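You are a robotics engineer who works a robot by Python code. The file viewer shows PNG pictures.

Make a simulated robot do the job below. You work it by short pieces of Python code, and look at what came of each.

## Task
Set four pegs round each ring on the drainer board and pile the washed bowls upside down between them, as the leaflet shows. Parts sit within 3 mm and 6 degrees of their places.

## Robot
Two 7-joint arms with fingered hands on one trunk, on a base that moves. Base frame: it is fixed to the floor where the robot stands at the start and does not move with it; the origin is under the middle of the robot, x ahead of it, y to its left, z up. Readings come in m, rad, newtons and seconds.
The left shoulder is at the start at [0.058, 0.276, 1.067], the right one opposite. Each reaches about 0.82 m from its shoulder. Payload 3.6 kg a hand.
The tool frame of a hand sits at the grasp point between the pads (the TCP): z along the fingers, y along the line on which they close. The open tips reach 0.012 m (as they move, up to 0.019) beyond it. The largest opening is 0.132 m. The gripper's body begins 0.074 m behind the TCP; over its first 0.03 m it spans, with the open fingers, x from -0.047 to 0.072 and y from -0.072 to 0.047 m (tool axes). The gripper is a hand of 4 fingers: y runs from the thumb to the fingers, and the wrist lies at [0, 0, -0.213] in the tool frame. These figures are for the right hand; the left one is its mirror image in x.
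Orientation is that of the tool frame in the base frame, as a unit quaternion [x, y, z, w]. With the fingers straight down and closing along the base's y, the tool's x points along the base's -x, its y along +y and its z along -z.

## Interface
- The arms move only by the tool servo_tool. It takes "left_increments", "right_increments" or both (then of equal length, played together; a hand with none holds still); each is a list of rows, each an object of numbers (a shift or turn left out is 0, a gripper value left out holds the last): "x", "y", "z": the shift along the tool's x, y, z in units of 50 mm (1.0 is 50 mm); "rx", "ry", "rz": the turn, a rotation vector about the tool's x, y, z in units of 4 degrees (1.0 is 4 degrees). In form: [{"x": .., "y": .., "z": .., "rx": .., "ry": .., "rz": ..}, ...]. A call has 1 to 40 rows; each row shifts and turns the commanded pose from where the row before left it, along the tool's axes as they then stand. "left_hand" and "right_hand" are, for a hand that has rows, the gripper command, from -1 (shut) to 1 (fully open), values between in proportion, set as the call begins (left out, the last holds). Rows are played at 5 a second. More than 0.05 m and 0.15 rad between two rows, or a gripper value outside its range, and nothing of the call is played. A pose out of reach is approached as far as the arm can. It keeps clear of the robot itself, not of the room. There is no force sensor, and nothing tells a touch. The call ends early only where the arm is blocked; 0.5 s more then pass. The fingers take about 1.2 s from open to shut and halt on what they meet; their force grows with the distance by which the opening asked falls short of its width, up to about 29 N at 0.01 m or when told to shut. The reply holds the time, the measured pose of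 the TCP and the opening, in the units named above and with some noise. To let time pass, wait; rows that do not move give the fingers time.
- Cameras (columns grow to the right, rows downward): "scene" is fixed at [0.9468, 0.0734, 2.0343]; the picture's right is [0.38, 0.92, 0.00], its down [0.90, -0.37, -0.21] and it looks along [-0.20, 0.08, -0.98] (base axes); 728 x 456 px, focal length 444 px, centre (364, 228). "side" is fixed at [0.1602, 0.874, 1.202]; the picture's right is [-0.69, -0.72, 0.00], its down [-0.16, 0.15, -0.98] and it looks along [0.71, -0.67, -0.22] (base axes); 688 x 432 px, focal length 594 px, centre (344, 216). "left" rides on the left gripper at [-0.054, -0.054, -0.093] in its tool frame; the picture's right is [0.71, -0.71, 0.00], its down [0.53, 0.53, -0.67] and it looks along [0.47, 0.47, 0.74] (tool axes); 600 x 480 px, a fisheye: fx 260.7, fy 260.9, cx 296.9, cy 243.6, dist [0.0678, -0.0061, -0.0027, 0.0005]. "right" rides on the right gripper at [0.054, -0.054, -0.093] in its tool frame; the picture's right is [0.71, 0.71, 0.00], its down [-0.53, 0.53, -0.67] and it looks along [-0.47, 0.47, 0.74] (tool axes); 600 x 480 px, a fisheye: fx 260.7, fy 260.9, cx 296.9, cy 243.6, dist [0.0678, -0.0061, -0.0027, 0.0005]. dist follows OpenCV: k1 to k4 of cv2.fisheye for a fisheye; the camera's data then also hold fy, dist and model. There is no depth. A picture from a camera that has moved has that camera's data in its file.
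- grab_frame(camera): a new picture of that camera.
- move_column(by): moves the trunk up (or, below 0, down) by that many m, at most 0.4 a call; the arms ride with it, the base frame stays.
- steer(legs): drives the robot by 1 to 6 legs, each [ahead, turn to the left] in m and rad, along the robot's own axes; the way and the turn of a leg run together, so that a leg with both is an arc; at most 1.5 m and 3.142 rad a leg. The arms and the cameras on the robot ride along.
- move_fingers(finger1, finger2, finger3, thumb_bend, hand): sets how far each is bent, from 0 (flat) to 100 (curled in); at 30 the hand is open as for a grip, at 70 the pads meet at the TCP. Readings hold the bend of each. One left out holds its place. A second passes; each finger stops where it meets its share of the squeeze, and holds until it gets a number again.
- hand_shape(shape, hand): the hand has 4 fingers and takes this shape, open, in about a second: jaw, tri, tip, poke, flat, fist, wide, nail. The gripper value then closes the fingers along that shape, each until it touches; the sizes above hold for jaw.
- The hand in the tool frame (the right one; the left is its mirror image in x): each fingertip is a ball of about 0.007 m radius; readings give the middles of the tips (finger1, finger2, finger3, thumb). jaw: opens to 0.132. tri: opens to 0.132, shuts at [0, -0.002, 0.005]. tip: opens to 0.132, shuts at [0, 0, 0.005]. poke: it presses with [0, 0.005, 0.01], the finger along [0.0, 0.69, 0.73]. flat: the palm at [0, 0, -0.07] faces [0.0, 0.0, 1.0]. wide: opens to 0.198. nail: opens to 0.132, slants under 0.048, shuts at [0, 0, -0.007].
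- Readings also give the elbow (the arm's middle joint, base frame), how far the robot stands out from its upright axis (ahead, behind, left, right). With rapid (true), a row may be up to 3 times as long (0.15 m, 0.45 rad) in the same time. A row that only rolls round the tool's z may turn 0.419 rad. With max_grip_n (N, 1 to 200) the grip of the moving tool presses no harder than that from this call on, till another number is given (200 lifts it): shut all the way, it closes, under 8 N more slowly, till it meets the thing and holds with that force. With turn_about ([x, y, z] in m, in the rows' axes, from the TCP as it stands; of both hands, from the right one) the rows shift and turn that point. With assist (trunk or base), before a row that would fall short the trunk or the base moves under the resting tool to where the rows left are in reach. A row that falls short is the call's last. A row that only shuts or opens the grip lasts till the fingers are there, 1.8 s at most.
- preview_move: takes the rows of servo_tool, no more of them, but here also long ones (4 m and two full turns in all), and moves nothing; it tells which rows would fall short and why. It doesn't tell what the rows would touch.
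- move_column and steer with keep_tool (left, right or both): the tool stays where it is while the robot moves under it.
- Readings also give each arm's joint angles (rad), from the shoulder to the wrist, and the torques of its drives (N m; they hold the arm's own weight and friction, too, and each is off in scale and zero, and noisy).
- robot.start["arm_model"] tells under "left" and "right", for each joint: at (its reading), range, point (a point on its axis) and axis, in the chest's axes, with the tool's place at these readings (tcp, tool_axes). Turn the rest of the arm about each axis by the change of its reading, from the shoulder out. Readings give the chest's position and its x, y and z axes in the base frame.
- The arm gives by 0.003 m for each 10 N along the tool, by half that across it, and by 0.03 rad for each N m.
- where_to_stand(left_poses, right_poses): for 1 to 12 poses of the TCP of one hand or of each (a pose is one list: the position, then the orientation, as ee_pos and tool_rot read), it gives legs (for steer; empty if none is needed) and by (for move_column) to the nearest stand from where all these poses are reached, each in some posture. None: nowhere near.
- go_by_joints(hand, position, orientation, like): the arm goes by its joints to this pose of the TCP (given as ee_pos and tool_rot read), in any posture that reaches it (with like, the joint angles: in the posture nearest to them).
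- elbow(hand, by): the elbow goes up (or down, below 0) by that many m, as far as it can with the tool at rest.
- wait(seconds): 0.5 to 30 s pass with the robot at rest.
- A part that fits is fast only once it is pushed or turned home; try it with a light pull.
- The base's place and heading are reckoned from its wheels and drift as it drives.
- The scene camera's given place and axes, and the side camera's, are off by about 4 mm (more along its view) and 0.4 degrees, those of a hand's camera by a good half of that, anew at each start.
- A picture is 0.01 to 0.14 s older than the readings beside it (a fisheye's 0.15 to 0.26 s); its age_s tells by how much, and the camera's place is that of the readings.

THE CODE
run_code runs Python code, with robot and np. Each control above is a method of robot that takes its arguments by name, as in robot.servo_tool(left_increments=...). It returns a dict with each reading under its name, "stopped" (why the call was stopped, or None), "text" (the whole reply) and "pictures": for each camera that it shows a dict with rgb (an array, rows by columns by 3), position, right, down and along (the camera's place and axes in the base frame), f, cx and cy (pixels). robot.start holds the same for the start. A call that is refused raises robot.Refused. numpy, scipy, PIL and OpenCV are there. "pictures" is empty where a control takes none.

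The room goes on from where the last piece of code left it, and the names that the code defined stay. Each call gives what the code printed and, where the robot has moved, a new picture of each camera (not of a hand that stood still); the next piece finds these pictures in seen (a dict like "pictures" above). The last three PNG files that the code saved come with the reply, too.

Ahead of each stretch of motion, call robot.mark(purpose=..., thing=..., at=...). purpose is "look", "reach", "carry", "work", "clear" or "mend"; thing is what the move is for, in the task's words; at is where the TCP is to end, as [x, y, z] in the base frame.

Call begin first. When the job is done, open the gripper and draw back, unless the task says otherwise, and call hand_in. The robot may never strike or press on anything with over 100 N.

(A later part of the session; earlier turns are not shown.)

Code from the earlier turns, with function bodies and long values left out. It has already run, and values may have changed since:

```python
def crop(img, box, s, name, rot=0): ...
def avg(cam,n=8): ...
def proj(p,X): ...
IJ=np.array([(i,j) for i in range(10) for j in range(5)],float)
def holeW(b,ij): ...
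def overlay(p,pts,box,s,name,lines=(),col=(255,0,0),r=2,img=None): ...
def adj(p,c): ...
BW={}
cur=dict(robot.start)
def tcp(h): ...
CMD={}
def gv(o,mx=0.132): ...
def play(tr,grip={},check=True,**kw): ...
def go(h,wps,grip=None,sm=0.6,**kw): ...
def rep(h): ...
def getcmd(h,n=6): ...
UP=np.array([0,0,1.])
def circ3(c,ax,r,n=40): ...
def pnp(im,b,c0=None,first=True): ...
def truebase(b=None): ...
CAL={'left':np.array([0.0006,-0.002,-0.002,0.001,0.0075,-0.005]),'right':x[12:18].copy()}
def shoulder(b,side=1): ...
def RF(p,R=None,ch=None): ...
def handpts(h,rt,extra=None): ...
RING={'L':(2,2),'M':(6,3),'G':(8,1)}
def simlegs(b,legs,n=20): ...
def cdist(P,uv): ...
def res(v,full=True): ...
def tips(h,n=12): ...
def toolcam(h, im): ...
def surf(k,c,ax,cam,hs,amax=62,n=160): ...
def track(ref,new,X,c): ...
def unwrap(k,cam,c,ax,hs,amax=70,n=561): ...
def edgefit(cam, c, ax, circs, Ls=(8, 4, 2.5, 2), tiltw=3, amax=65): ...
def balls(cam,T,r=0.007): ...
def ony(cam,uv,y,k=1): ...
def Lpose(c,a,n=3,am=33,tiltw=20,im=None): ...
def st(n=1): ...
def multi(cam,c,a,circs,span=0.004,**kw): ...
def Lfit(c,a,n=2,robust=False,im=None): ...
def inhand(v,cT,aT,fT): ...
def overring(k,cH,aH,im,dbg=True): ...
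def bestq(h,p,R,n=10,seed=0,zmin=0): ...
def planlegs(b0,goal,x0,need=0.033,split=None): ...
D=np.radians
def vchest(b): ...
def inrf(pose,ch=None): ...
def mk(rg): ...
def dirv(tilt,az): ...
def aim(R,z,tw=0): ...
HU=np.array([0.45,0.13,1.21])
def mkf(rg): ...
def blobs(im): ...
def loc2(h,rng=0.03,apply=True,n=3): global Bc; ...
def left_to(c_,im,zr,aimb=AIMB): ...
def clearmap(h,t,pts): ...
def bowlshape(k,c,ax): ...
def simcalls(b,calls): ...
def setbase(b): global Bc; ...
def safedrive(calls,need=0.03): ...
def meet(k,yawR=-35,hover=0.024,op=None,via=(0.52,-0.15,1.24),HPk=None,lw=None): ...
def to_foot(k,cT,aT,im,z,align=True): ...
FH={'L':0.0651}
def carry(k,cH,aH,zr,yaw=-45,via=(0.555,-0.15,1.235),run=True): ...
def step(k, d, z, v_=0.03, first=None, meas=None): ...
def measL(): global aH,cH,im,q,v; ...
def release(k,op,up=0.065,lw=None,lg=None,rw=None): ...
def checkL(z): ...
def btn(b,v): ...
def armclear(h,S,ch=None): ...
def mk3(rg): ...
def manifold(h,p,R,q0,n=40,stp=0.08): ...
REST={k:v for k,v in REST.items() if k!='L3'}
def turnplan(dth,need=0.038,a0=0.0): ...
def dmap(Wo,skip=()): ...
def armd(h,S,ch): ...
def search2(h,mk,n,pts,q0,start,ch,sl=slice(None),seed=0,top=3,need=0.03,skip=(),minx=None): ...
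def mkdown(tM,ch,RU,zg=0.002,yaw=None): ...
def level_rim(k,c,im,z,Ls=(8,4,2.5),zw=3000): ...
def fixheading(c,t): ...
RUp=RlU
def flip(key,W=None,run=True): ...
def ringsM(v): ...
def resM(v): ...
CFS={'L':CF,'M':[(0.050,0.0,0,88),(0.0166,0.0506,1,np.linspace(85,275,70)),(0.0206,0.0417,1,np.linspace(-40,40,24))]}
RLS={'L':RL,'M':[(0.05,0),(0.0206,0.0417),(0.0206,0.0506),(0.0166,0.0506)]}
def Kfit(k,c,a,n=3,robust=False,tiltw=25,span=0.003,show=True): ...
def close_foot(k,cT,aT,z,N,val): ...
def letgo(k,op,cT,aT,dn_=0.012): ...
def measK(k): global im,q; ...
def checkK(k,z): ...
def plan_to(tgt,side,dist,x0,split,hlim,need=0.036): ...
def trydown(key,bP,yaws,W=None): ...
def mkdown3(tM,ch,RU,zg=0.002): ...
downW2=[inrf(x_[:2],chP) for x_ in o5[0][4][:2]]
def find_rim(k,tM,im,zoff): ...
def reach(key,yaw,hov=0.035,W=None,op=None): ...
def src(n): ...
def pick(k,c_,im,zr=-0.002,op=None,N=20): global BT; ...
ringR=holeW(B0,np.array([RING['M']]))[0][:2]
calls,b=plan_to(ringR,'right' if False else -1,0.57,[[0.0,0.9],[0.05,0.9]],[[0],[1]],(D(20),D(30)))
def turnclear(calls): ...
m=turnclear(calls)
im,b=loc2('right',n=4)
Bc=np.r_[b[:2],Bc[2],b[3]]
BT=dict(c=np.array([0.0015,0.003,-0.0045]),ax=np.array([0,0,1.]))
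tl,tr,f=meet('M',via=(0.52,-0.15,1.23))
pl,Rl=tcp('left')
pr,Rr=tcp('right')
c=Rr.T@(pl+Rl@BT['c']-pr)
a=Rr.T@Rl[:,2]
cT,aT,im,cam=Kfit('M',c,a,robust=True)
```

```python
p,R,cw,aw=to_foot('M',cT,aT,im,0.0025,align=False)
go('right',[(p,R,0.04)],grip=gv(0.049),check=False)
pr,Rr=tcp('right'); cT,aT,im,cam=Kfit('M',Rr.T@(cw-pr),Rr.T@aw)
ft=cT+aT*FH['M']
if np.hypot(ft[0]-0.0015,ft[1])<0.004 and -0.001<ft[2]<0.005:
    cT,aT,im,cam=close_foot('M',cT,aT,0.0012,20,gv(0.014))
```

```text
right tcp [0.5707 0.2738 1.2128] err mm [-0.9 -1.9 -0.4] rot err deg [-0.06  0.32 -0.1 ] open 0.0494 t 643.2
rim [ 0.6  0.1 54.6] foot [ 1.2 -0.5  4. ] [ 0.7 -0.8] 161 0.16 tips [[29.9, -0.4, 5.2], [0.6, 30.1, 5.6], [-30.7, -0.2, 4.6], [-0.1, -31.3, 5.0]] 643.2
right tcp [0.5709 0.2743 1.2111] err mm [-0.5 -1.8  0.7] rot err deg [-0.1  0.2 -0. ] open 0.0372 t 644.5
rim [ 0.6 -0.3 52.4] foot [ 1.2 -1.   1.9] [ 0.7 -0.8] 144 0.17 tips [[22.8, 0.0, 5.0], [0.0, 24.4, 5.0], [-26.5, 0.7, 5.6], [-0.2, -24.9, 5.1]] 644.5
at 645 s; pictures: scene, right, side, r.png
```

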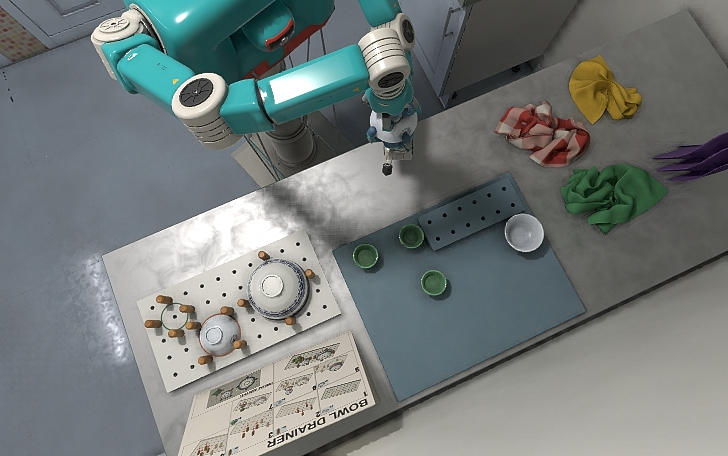

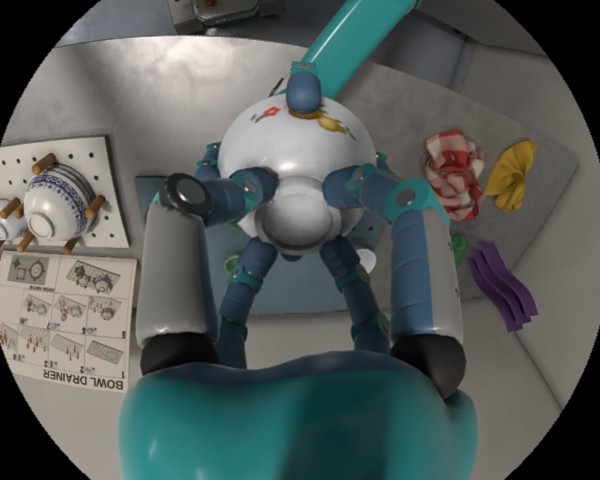

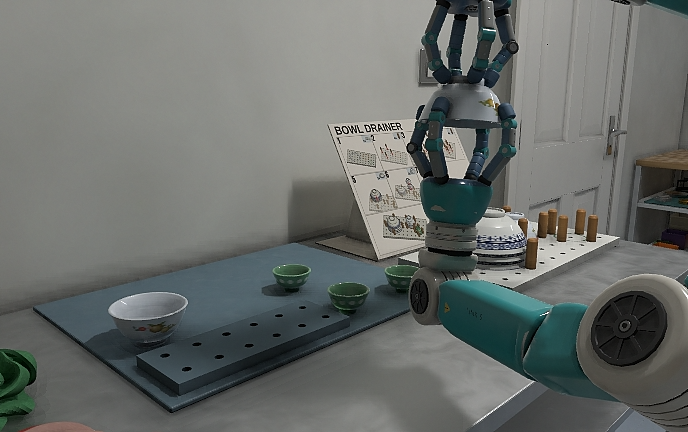

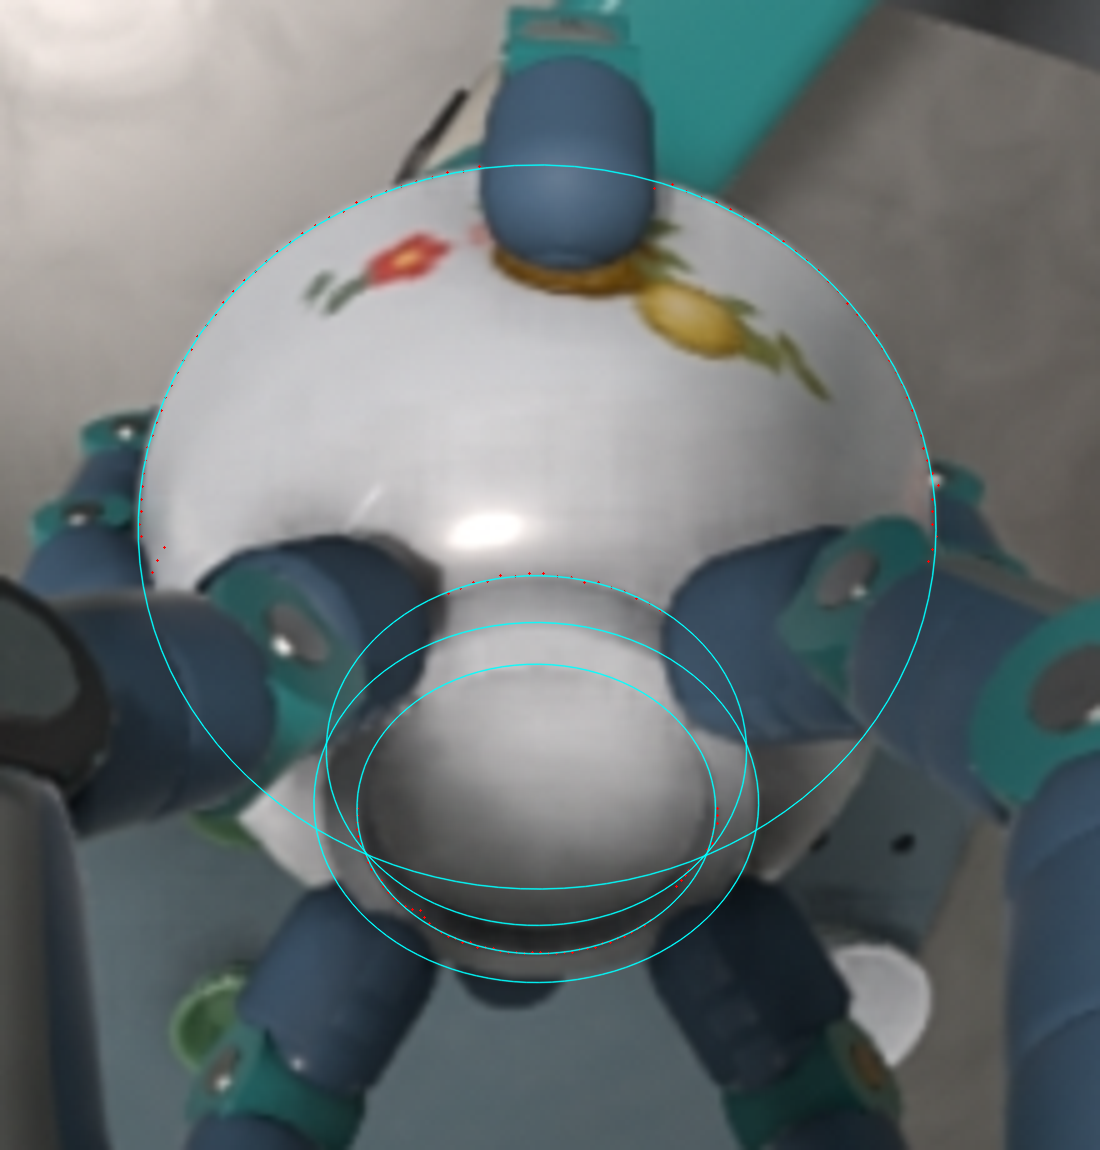

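```python
cH,aH,im,cam=letgo('M',0.12,cT,aT)
loc2('right',rng=0.02)
print(REST['pileM'])
carry('M',cH,aH,0.945,yaw=-45,via=(0.55,-0.13,1.225),run=False)
```

```text
0.1194
rim [ 1.  -0.2 52.7] foot [ 1.3 -0.9  2.1] [ 0.3 -0.8] 156 0.17 tips [[22.8, 0.0, 5.0], [0.0, 24.4, 5.0], [-26.5, 0.7, 5.6], [-0.2, -24.9, 5.1]] 648.0
right holes 11 0.09 [ 0.6681 -0.0223  0.8674  0.0041] was [ 0.6689 -0.0221  0.8674  0.0045] base [0.1407 0.0881 0.353 ]
base [0.1407 0.0881] 20.2 clearance 0.041
[ 0.8196 -0.2724  0.922   0.04  ]
right margin 0.23 step 0.08 err 0.000 [ 1.3   1.25 -1.48  0.92  1.83 -1.4  -0.55] elbow min z 1.26
gap to left [0.023 0.023 0.024 0.029 0.031 0.029 0.032 0.032 0.036 0.047 0.067 0.088 0.106 0.124 0.144 0.165 0.188 0.211 0.235 0.259]
{'pileM': 0.039, 'pegs': 0.034}
at 648 s; pictures: scene, left, side, r.png
```

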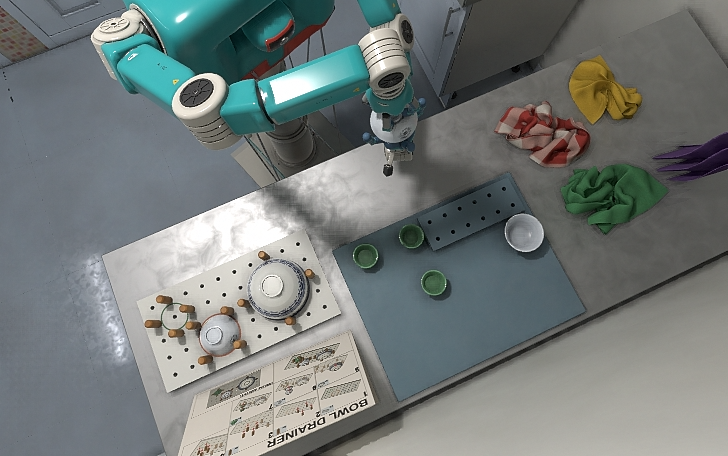

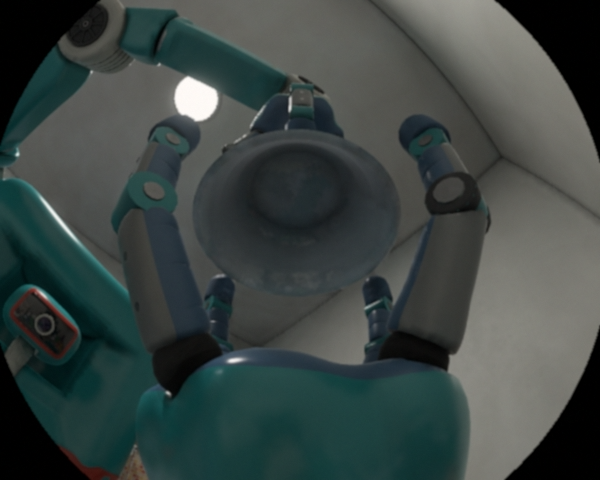

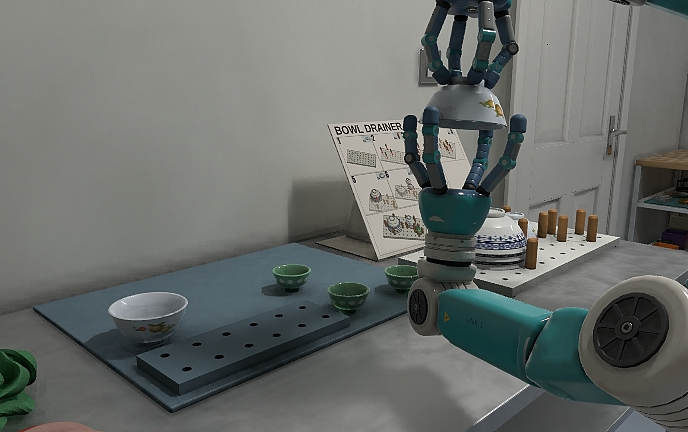

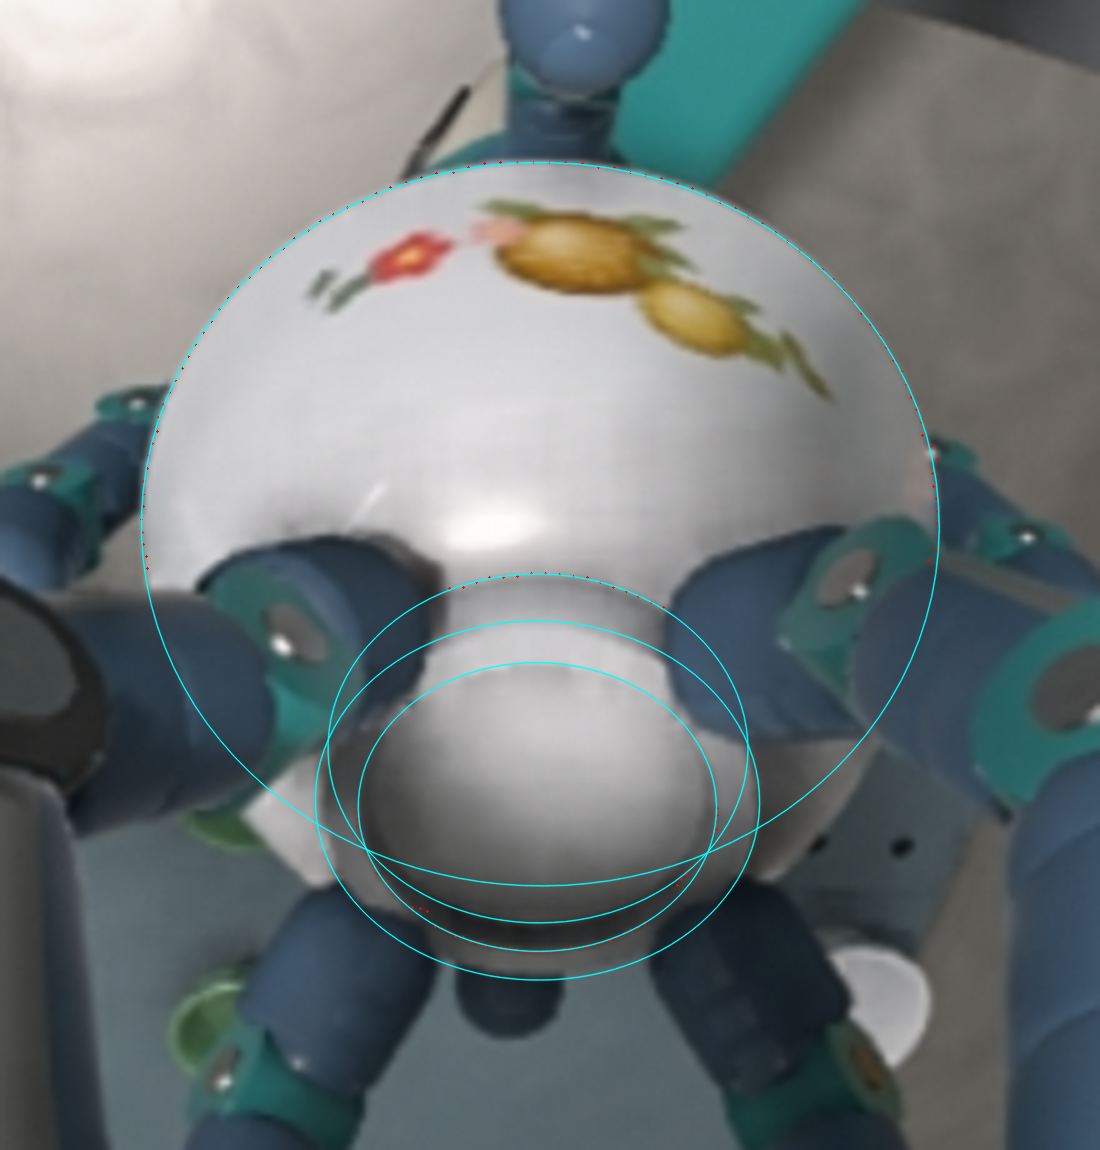

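```python
carry('M',cH,aH,0.938,yaw=-45,via=(0.55,-0.13,1.225))
measM=measK('M'); d=measM()
```

```text
right margin 0.23 step 0.08 err 0.000 [ 1.29  1.24 -1.48  0.92  1.83 -1.38 -0.55] elbow min z 1.25
gap to left [0.023 0.023 0.024 0.029 0.031 0.029 0.032 0.032 0.036 0.048 0.068 0.089 0.106 0.124 0.144 0.166 0.188 0.212 0.235 0.259]
{'pileL': 0.06, 'pileM': 0.032, 'pegs': 0.027}
right tcp [ 0.807  -0.2924  0.9901] err mm [ 0.3 -1.2 -0.6] rot err deg [-0.07 -0.12  0.09] open 0.0375 t 656.7
rim [ 1.3  0.6 52.5] foot [ 1.4 -0.4  1.9] [ 0.1 -1.1] 134 0.19 tips [[22.8, 0.0, 5.0], [0.0, 24.4, 5.0], [-26.5, 0.7, 5.6], [-0.2, -24.1, 4.3]] 656.7
holes 8 0.07 bowl-ring mm [-0.  -1.6 67.4] tilt [-0.1  0.1] by arm alone [ 1.2 -0.4 70. ]
at 657 s; pictures: scene, right, side, r.png
```

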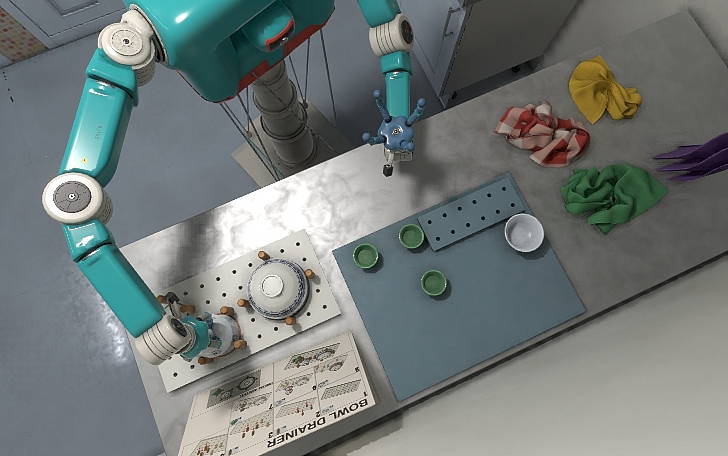

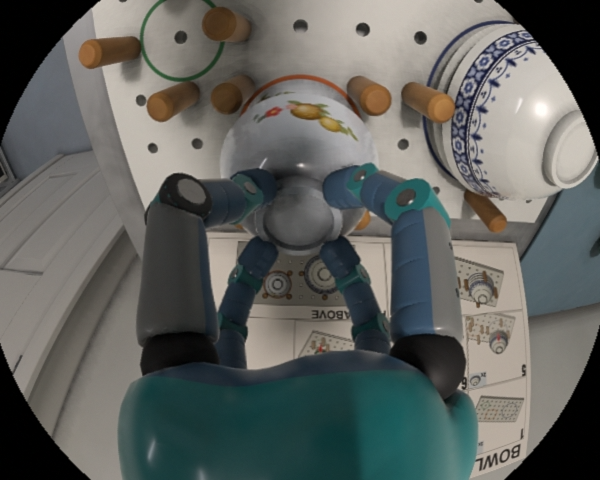

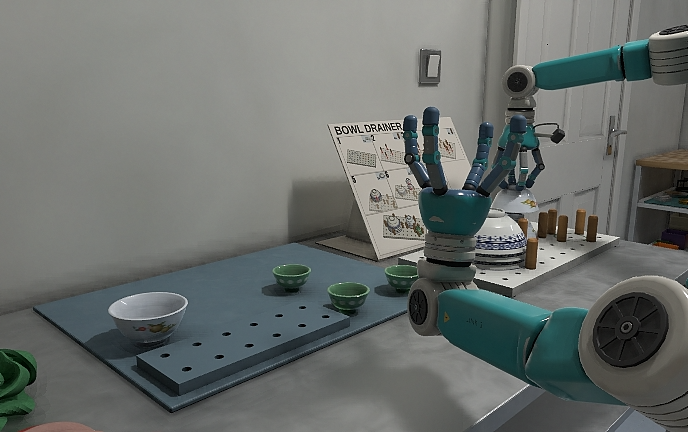

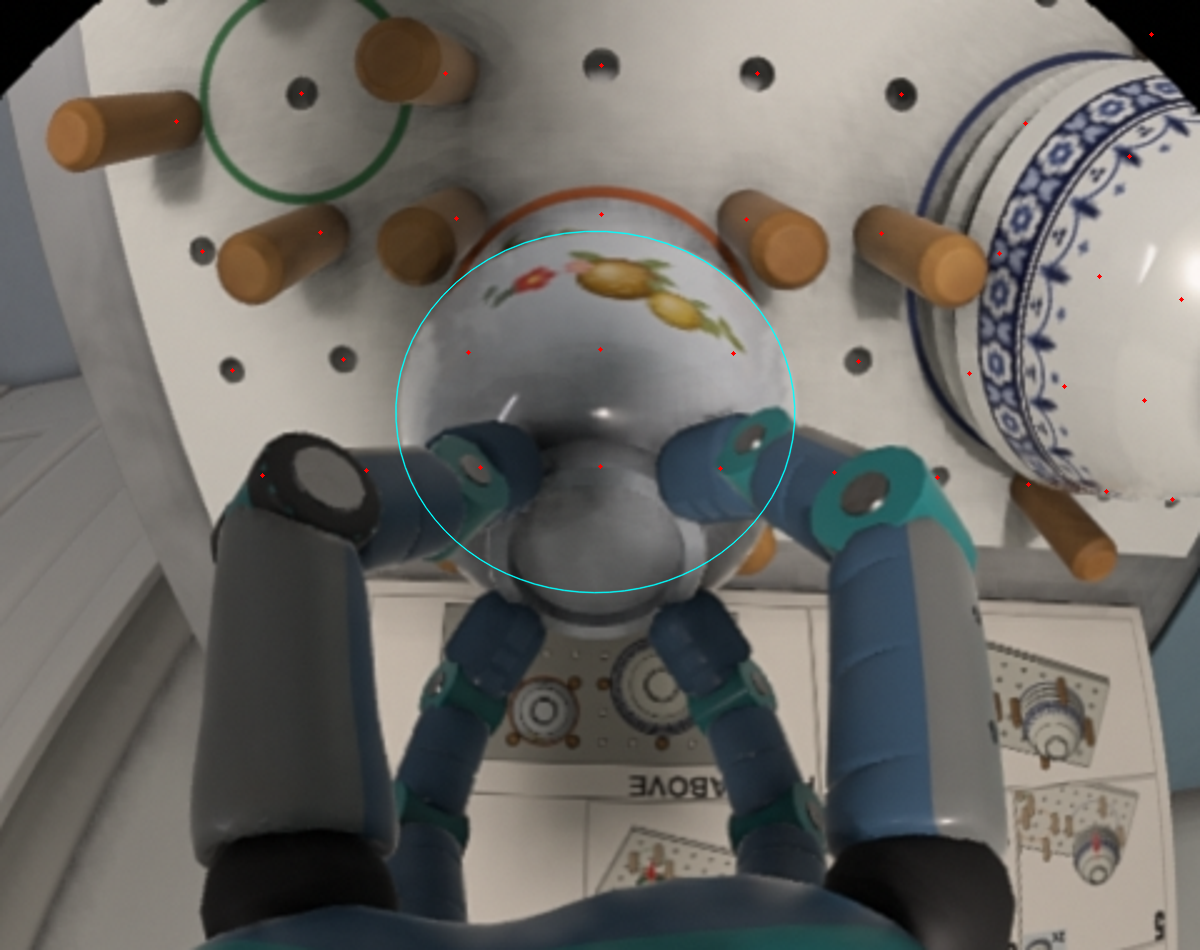

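```python
d=step('M',d,0.026,0.035,first=0.005,meas=measM); tau0=np.array(cur['right_joint torques'])
```

```text
right tcp [ 0.8065 -0.2892  0.9494] err mm [-0.2  0.4  0.2] rot err deg [-0.05 -0.16  0.02] open 0.0236 t 659.2
rim [ 1.3 -2.6 66.1] foot [-3.4  1.3 15.9] [-5.3  4.4] 102 0.3 tips [[9.8, 0.2, 1.3], [0.7, 9.8, 0.7], [-8.6, -0.2, 0.9], [0.3, -12.7, 1.9]] 659.2
holes 9 0.07 bowl-ring mm [ 0.4  1.1 26.7] tilt [-0.2  0.1] by arm alone [ 0.7  2.6 29.3]
at 659 s; pictures: scene, right, side, r.png
```

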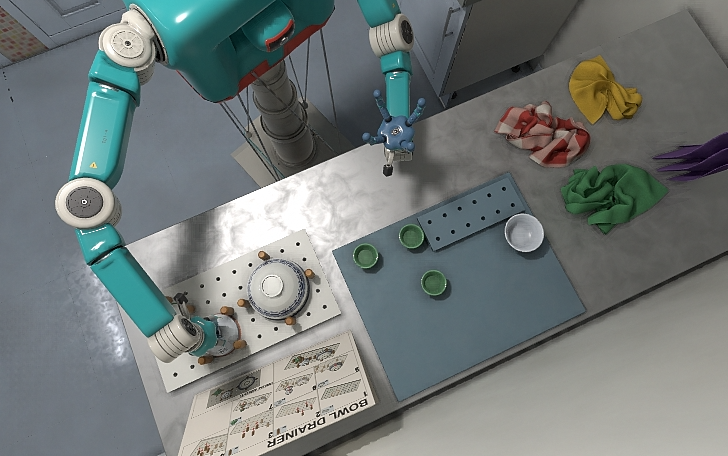

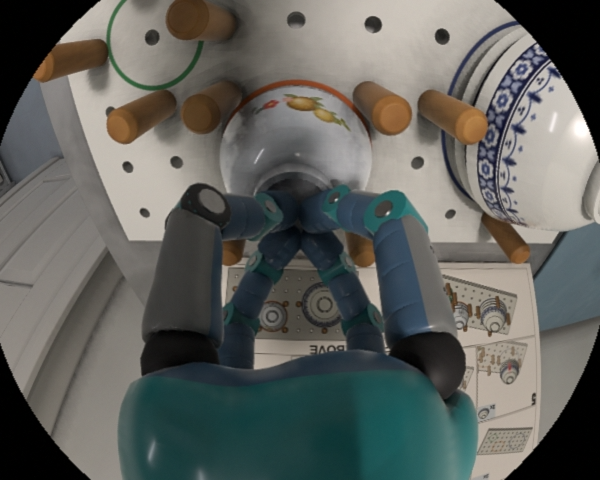

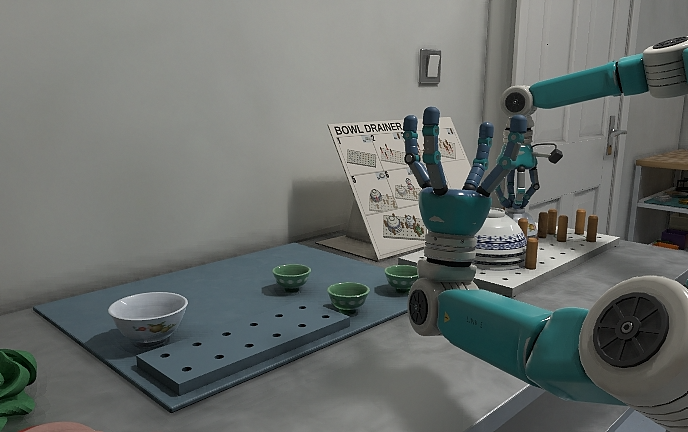

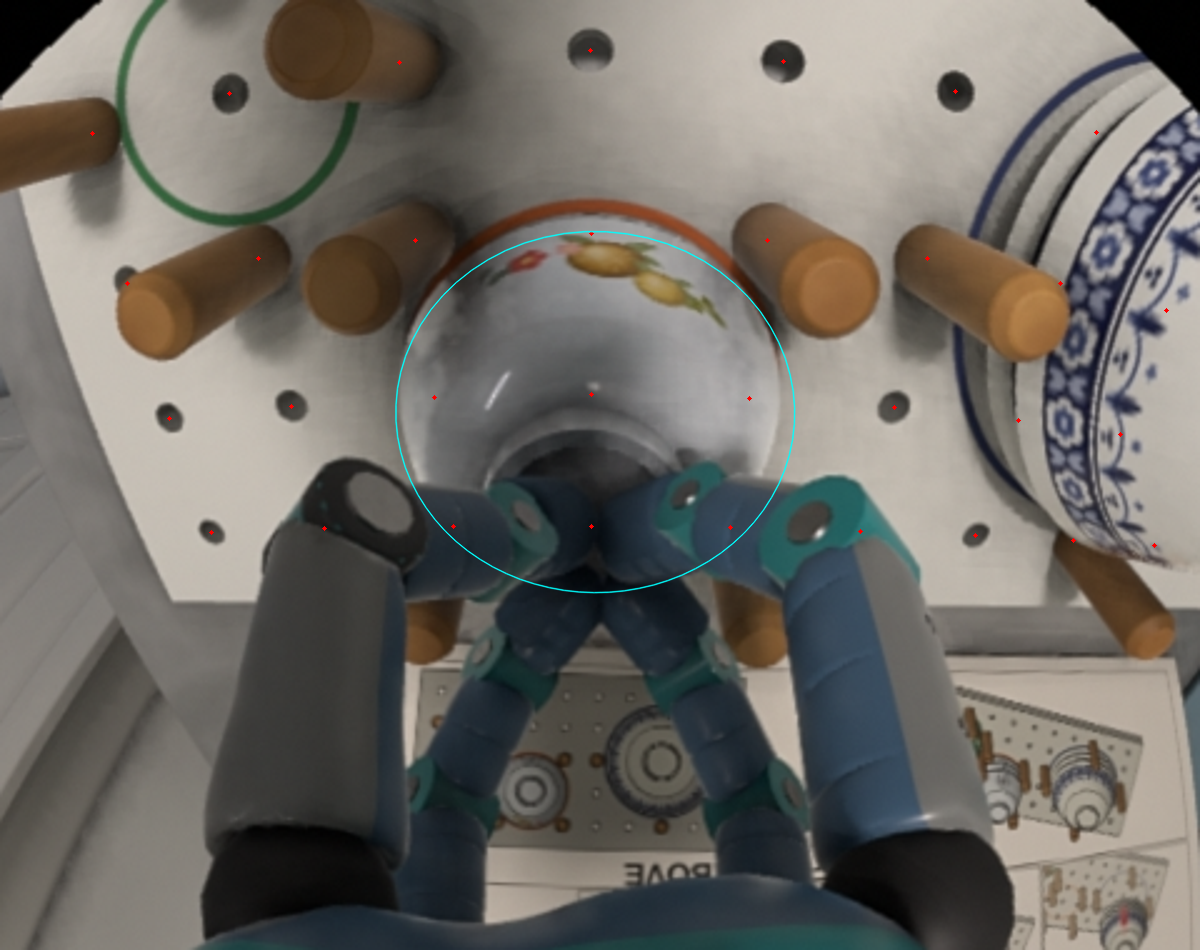

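```python
q=checkK('M',0.015)
im=avg('right',4)
crop(im,(190,60,410,260),5,'c.png') if False else None
from PIL import Image
Image.fromarray(np.clip(im['rgb'][60:260,190:410],0,255).astype(np.uint8)).resize((1100,1000),Image.BICUBIC).save('c.png')
s=avg('scene',4); Image.fromarray(np.clip(s['rgb'][280:390,140:270],0,255).astype(np.uint8)).resize((1040,880),Image.BICUBIC).save('s.png')
```

```text
placed: rim [-1.1 -0.4 16.3] foot [-1.2  0.2 66.9] tilt [-0.1  0.7] 105 0.25 holes 9 0.07
at 659 s; pictures: r.png, c.png, s.png
```

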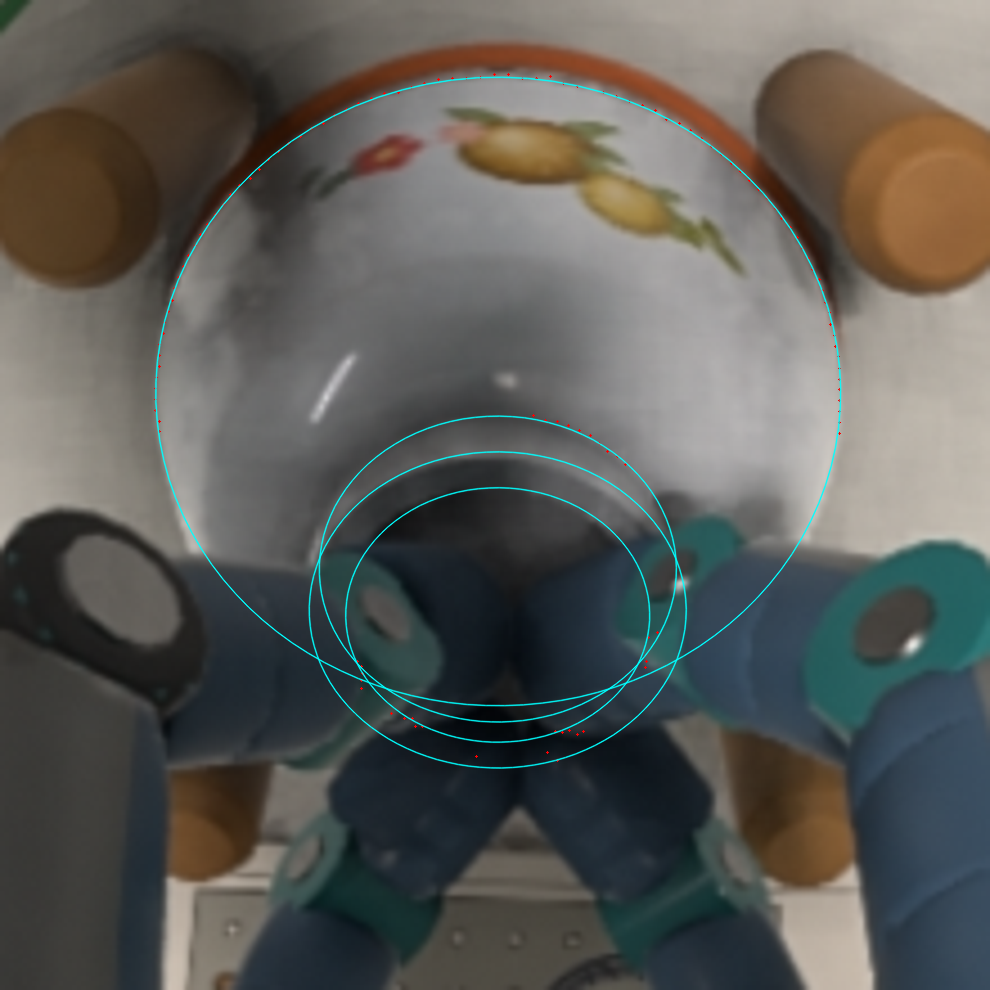

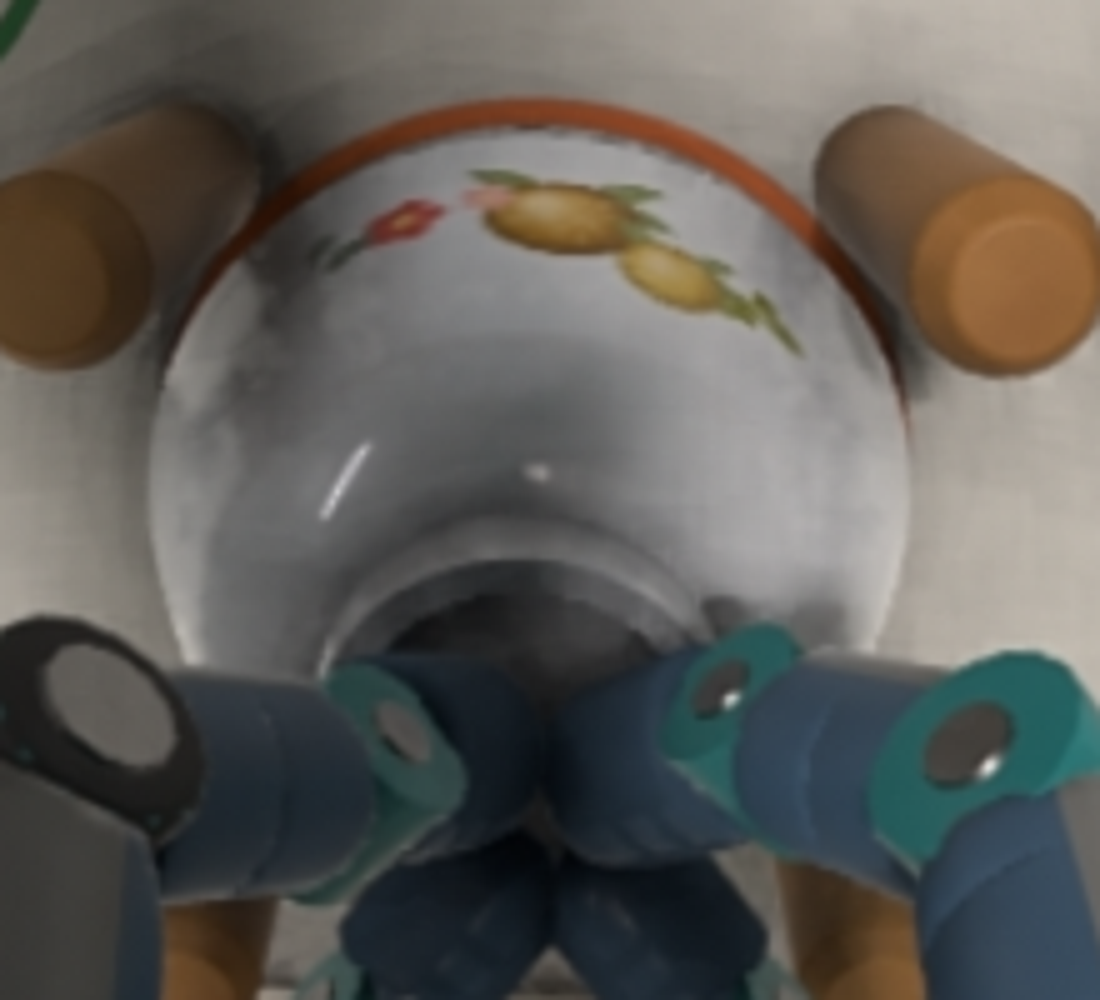

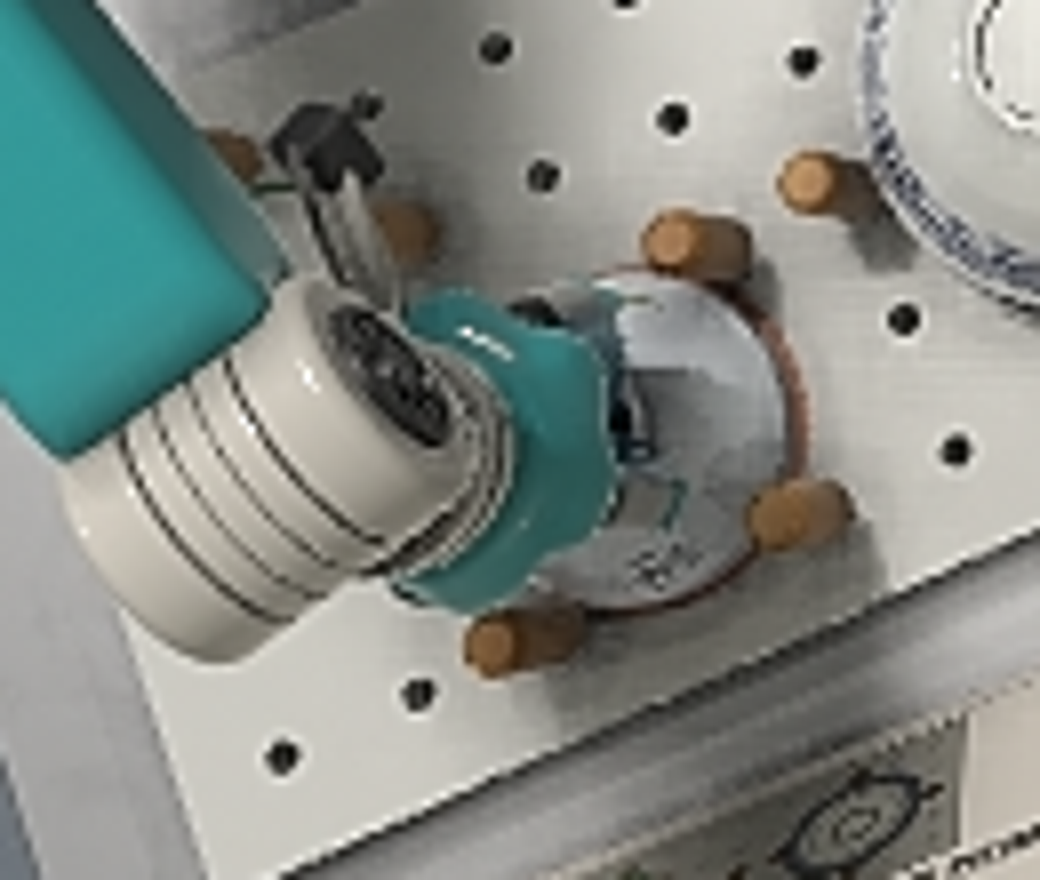

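```python
release('M',0.046,up=0.05,lw=[(*RF(HU,RUp),0.08)])
q=checkK('M',0.014)
```

```text
right tcp [ 0.806  -0.2905  1.0017] err mm [-0.7 -0.8  2.4] rot err deg [-0.08 -0.06 -0.  ] open 0.0444 t 662.4
placed: rim [-1.1 -0.5 19.6] foot [-2.5 -0.5 70.2] tilt [-1.5 -0. ] 149 0.19 holes 9 0.07
at 662 s; pictures: scene, right, left, side, r.png
```

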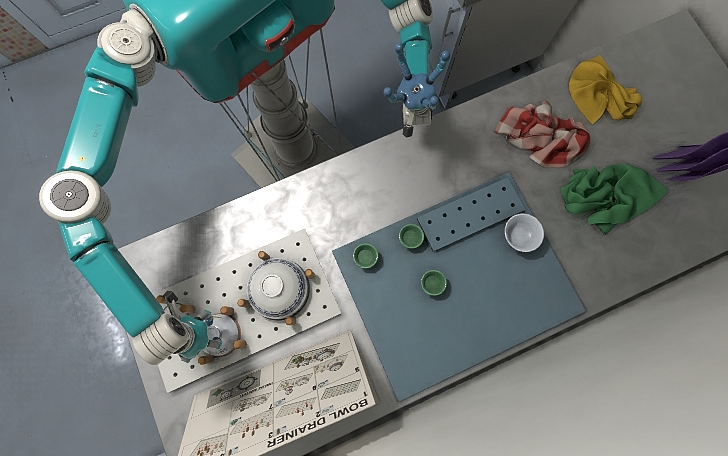

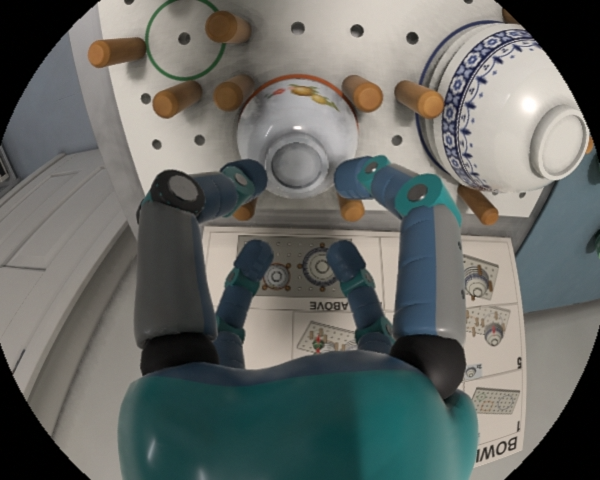

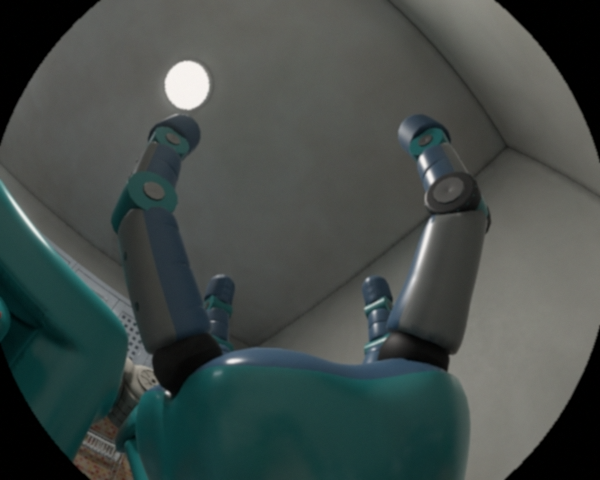

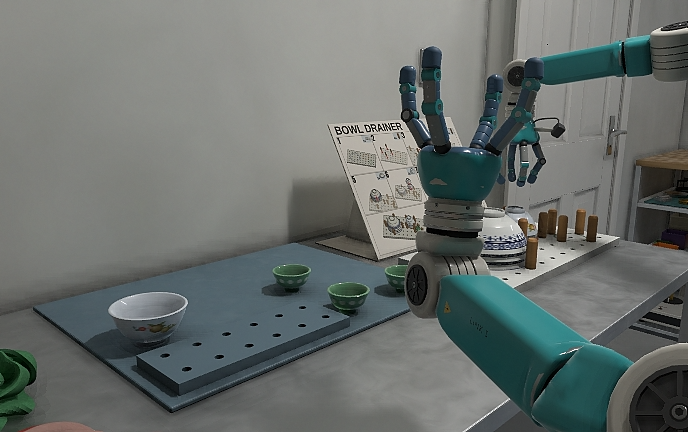

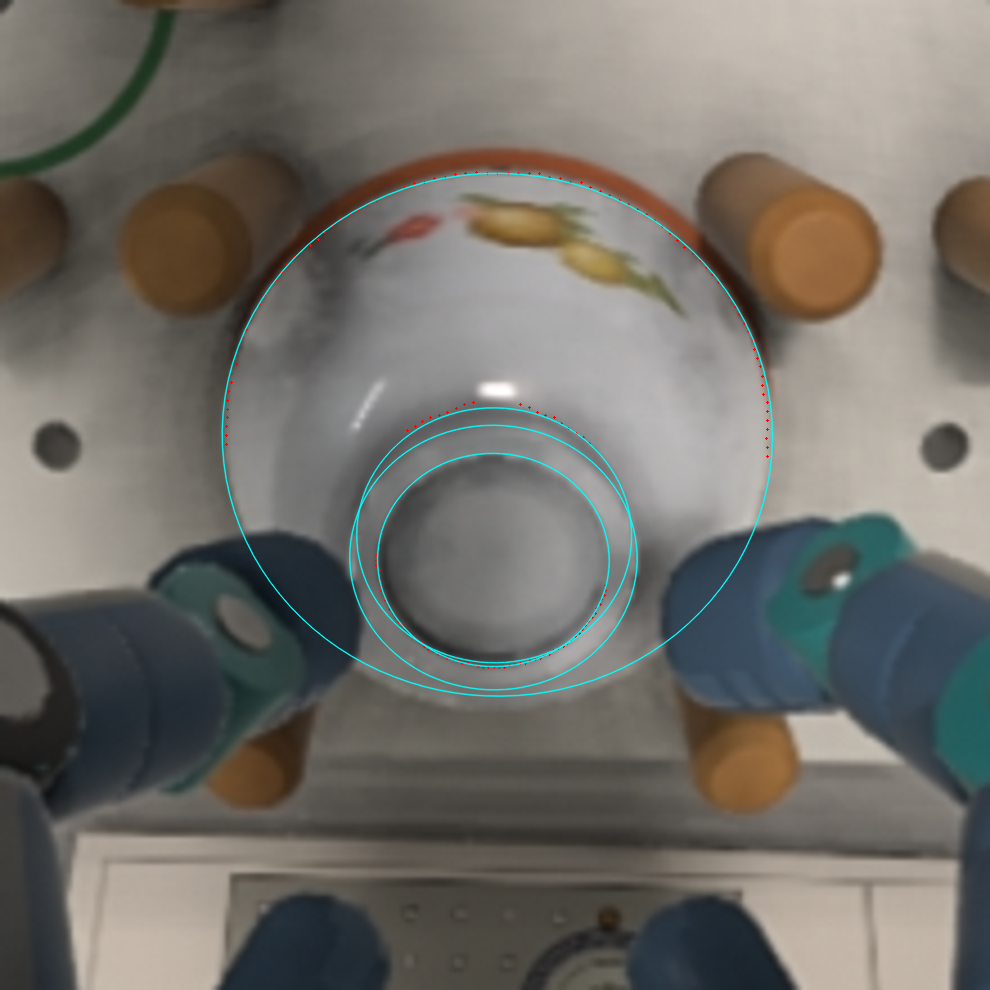

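```python
im=avg('right',8); a=adj(im,CAL['right']); q,n,e=pnp(a,Bc); ring=holeW(Bc,np.array([RING['M']]))[0]
for z in (0.012,0.015,0.018):
  for tw in (25,5):
    c_,a_,n_,m_,e_=edgefit(q,ring+[0,0,z],UP.astype(float),CFS['M'],Ls=(2.5,2,1.5),tiltw=tw); print(z,tw,((c_-ring)*1e3).round(1),((c_+a_*FH['M']-ring)*1e3).round(1),np.degrees(a_[:2]).round(1),n_,round(m_,2))
c_=ring+[-0.0005,0,0.0145]; a_=UP
uv=proj(q,c_+[0,0,0.02])[0]; overlay(q,e_[:1],(int(uv[0])-75,int(uv[1])-75,int(uv[0])+75,int(uv[1])+75),7,'r.png',r=1,lines=[proj(q,circ3(c_+a_*h,a_,r_,100)) for r_,h in RLS['M']])
s=avg('side',6); Image.fromarray(np.clip(s['rgb'][180:260,480:610],0,255).astype(np.uint8)).resize((1170,720),Image.BICUBIC).save('s.png')
```

```text
0.012 25 [-1.1 -0.5 17.9] [-1.2 -0.6 68.5] [-0.1 -0.1] 149 0.17
0.012 5 [-1.2 -0.5 20.3] [-2.9 -0.5 70.8] [-1.9 -0. ] 152 0.19
0.015 25 [-1.1 -0.5 17.8] [-1.2 -0.6 68.4] [-0.1 -0.1] 150 0.19
0.015 5 [-1.2 -0.5 20.2] [-2.8 -0.5 70.8] [-1.9 -0. ] 152 0.18
0.018 25 [-1.2 -0.5 20. ] [-2.7 -0.5 70.5] [-1.7 -0. ] 147 0.2
0.018 5 [-1.2 -0.5 20.2] [-2.8 -0.5 70.8] [-1.9 -0. ] 151 0.19
at 662 s; pictures: r.png, s.png
```

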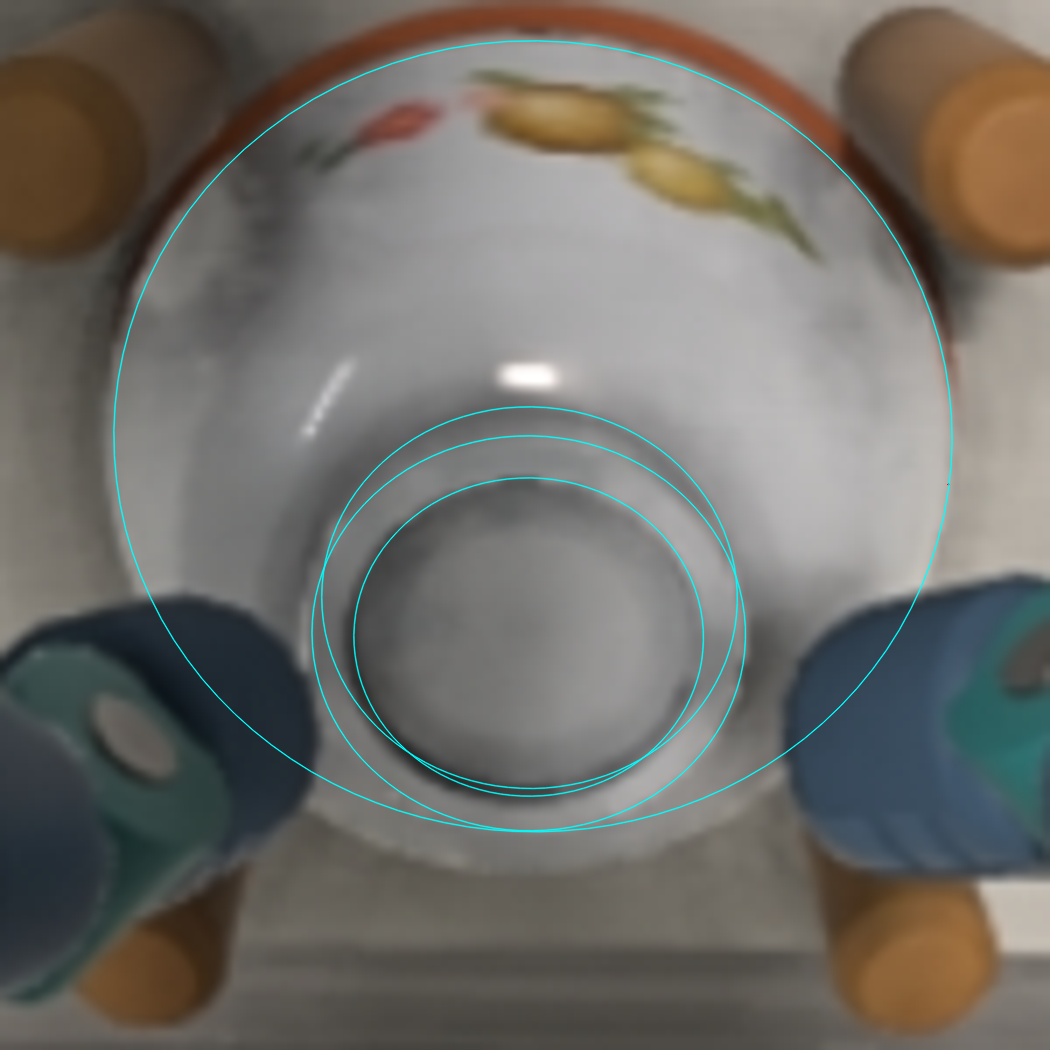

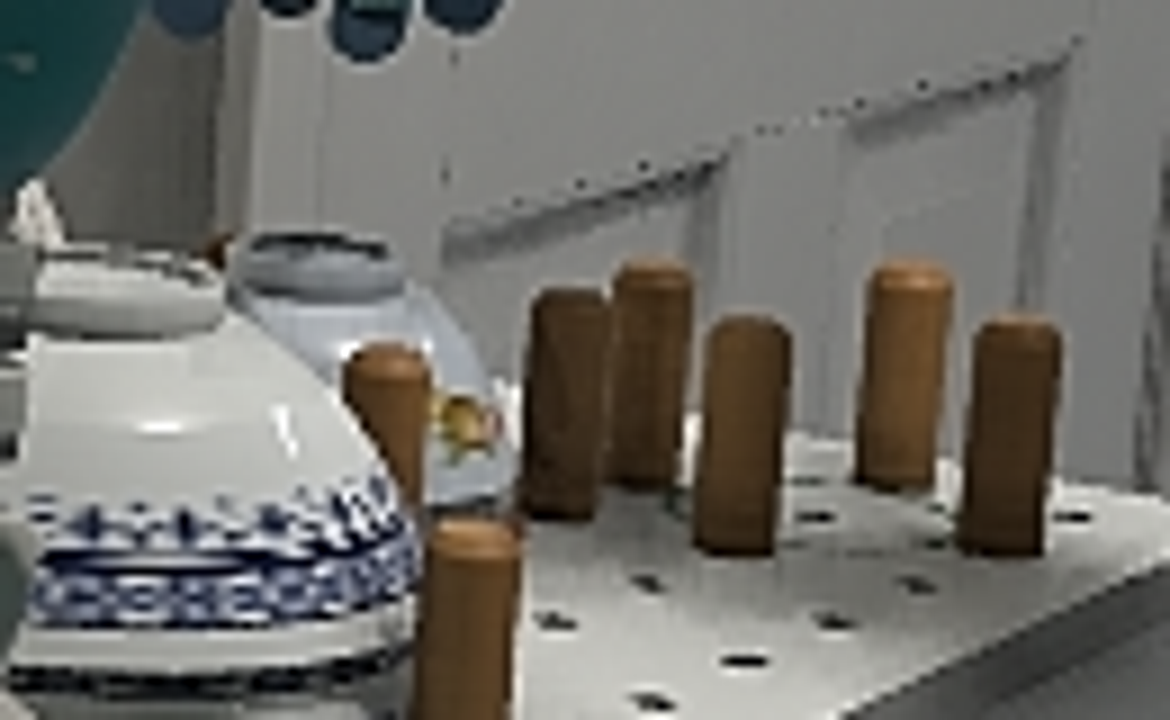

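```python
REST['pileM'][2]=0.936
loc2('right',rng=0.02)
calls,bP=plan_to(BW['M3'][:2],1,0.545,[[-0.03,-0.85],[-0.06,-0.85]],[[0],[1]],(D(-80),D(-68)))
turnclear(calls)
trydown('M3',bP,[115,131,145,160],W=downW2)
```

```text
right holes 11 1.38 [ 0.6683 -0.0213  0.8701  0.0052] was [ 0.6681 -0.0223  0.8674  0.0041] base [0.1404 0.0875 0.3517]
base [0.1404 0.0879] 20.2 clearance 0.041
[[-0.026, -42.8]] -> [0.128 0.12 ] -22.6 min clear 0.041
[[-0.043, -44.0]] -> [0.13  0.164] -66.6 min clear 0.032
reach 0.563
left arm, right arm, left hand, right hand clear [0.073 0.223 0.113 0.056]
in robot frame [-0.0517  0.8409  0.908 ]
left margin 0.40 step 0.12 err 0.000 [-0.54  1.76 -1.16  0.83  0.16  0.95 -0.12] elbow min z 1.00
  yaw 115 rows 37 arm 0.064 hand 0.059
left margin 0.36 step 0.12 err 0.000 [-0.58  1.76 -1.11  0.83  0.14  0.95  0.17] elbow min z 1.00
  yaw 131 rows 37 arm 0.064 hand 0.059
left margin 0.33 step 0.12 err 0.000 [-0.62  1.76 -1.06  0.83  0.12  0.95  0.42] elbow min z 1.00
  yaw 145 rows 37 arm 0.064 hand 0.059
left margin 0.31 step 0.12 err 0.000 [-0.65  1.75 -1.01  0.83  0.1   0.95  0.69] elbow min z 1.00
  yaw 160 rows 38 arm 0.064 hand 0.058
at 662 s; pictures: none, as the robot has not moved
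```

```python
best=None
for a1 in (-0.03,-0.035):
  for t1 in (-40,-45,-50):
    for a2 in (-0.05,-0.07,-0.09):
      for hf in (-68,-73,-78):
        t2=hf-20.2-t1
        b,m1=simlegs(truebase(),np.array([[a1,D(t1)]])); b,m2=simlegs(b,np.array([[a2,D(t2)]]))
        r=np.linalg.norm(shoulder(b,1)-BW['M3'][:2])
        if min(m1,m2)>0.038 and r<0.562: print(a1,t1,a2,hf,round(m1,3),round(m2,3),round(r,3),b.round(3))
```

```text
at 662 s; pictures: none, as the robot has not moved
```

```python
res_=[]
for a1 in (-0.025,-0.035,-0.045):
  for t1 in (-30,-40,-50,-60,-70):
    for a2 in (-0.03,-0.05,-0.07,-0.09,-0.11):
      for hf in (-68,-73,-78,-83):
        t2=hf-20.2-t1
        b,m1=simlegs(truebase(),np.array([[a1,D(t1)]]),n=10); b,m2=simlegs(b,np.array([[a2,D(t2)]]),n=10)
        r=np.linalg.norm(shoulder(b,1)-BW['M3'][:2])
        if min(m1,m2)>0.036 and r<0.57: res_.append((r,a1,t1,a2,hf,round(m1,3),round(m2,3),b.round(3)))
for r_ in sorted(res_,key=lambda x:x[0])[:12]: print(r_)
```

```text
(np.float64(0.5694933105144648), -0.035, -40, -0.03, -68, np.float64(0.055), np.float64(0.038), array([ 0.132,  0.153, -1.187]))
at 662 s; pictures: none, as the robot has not moved
```

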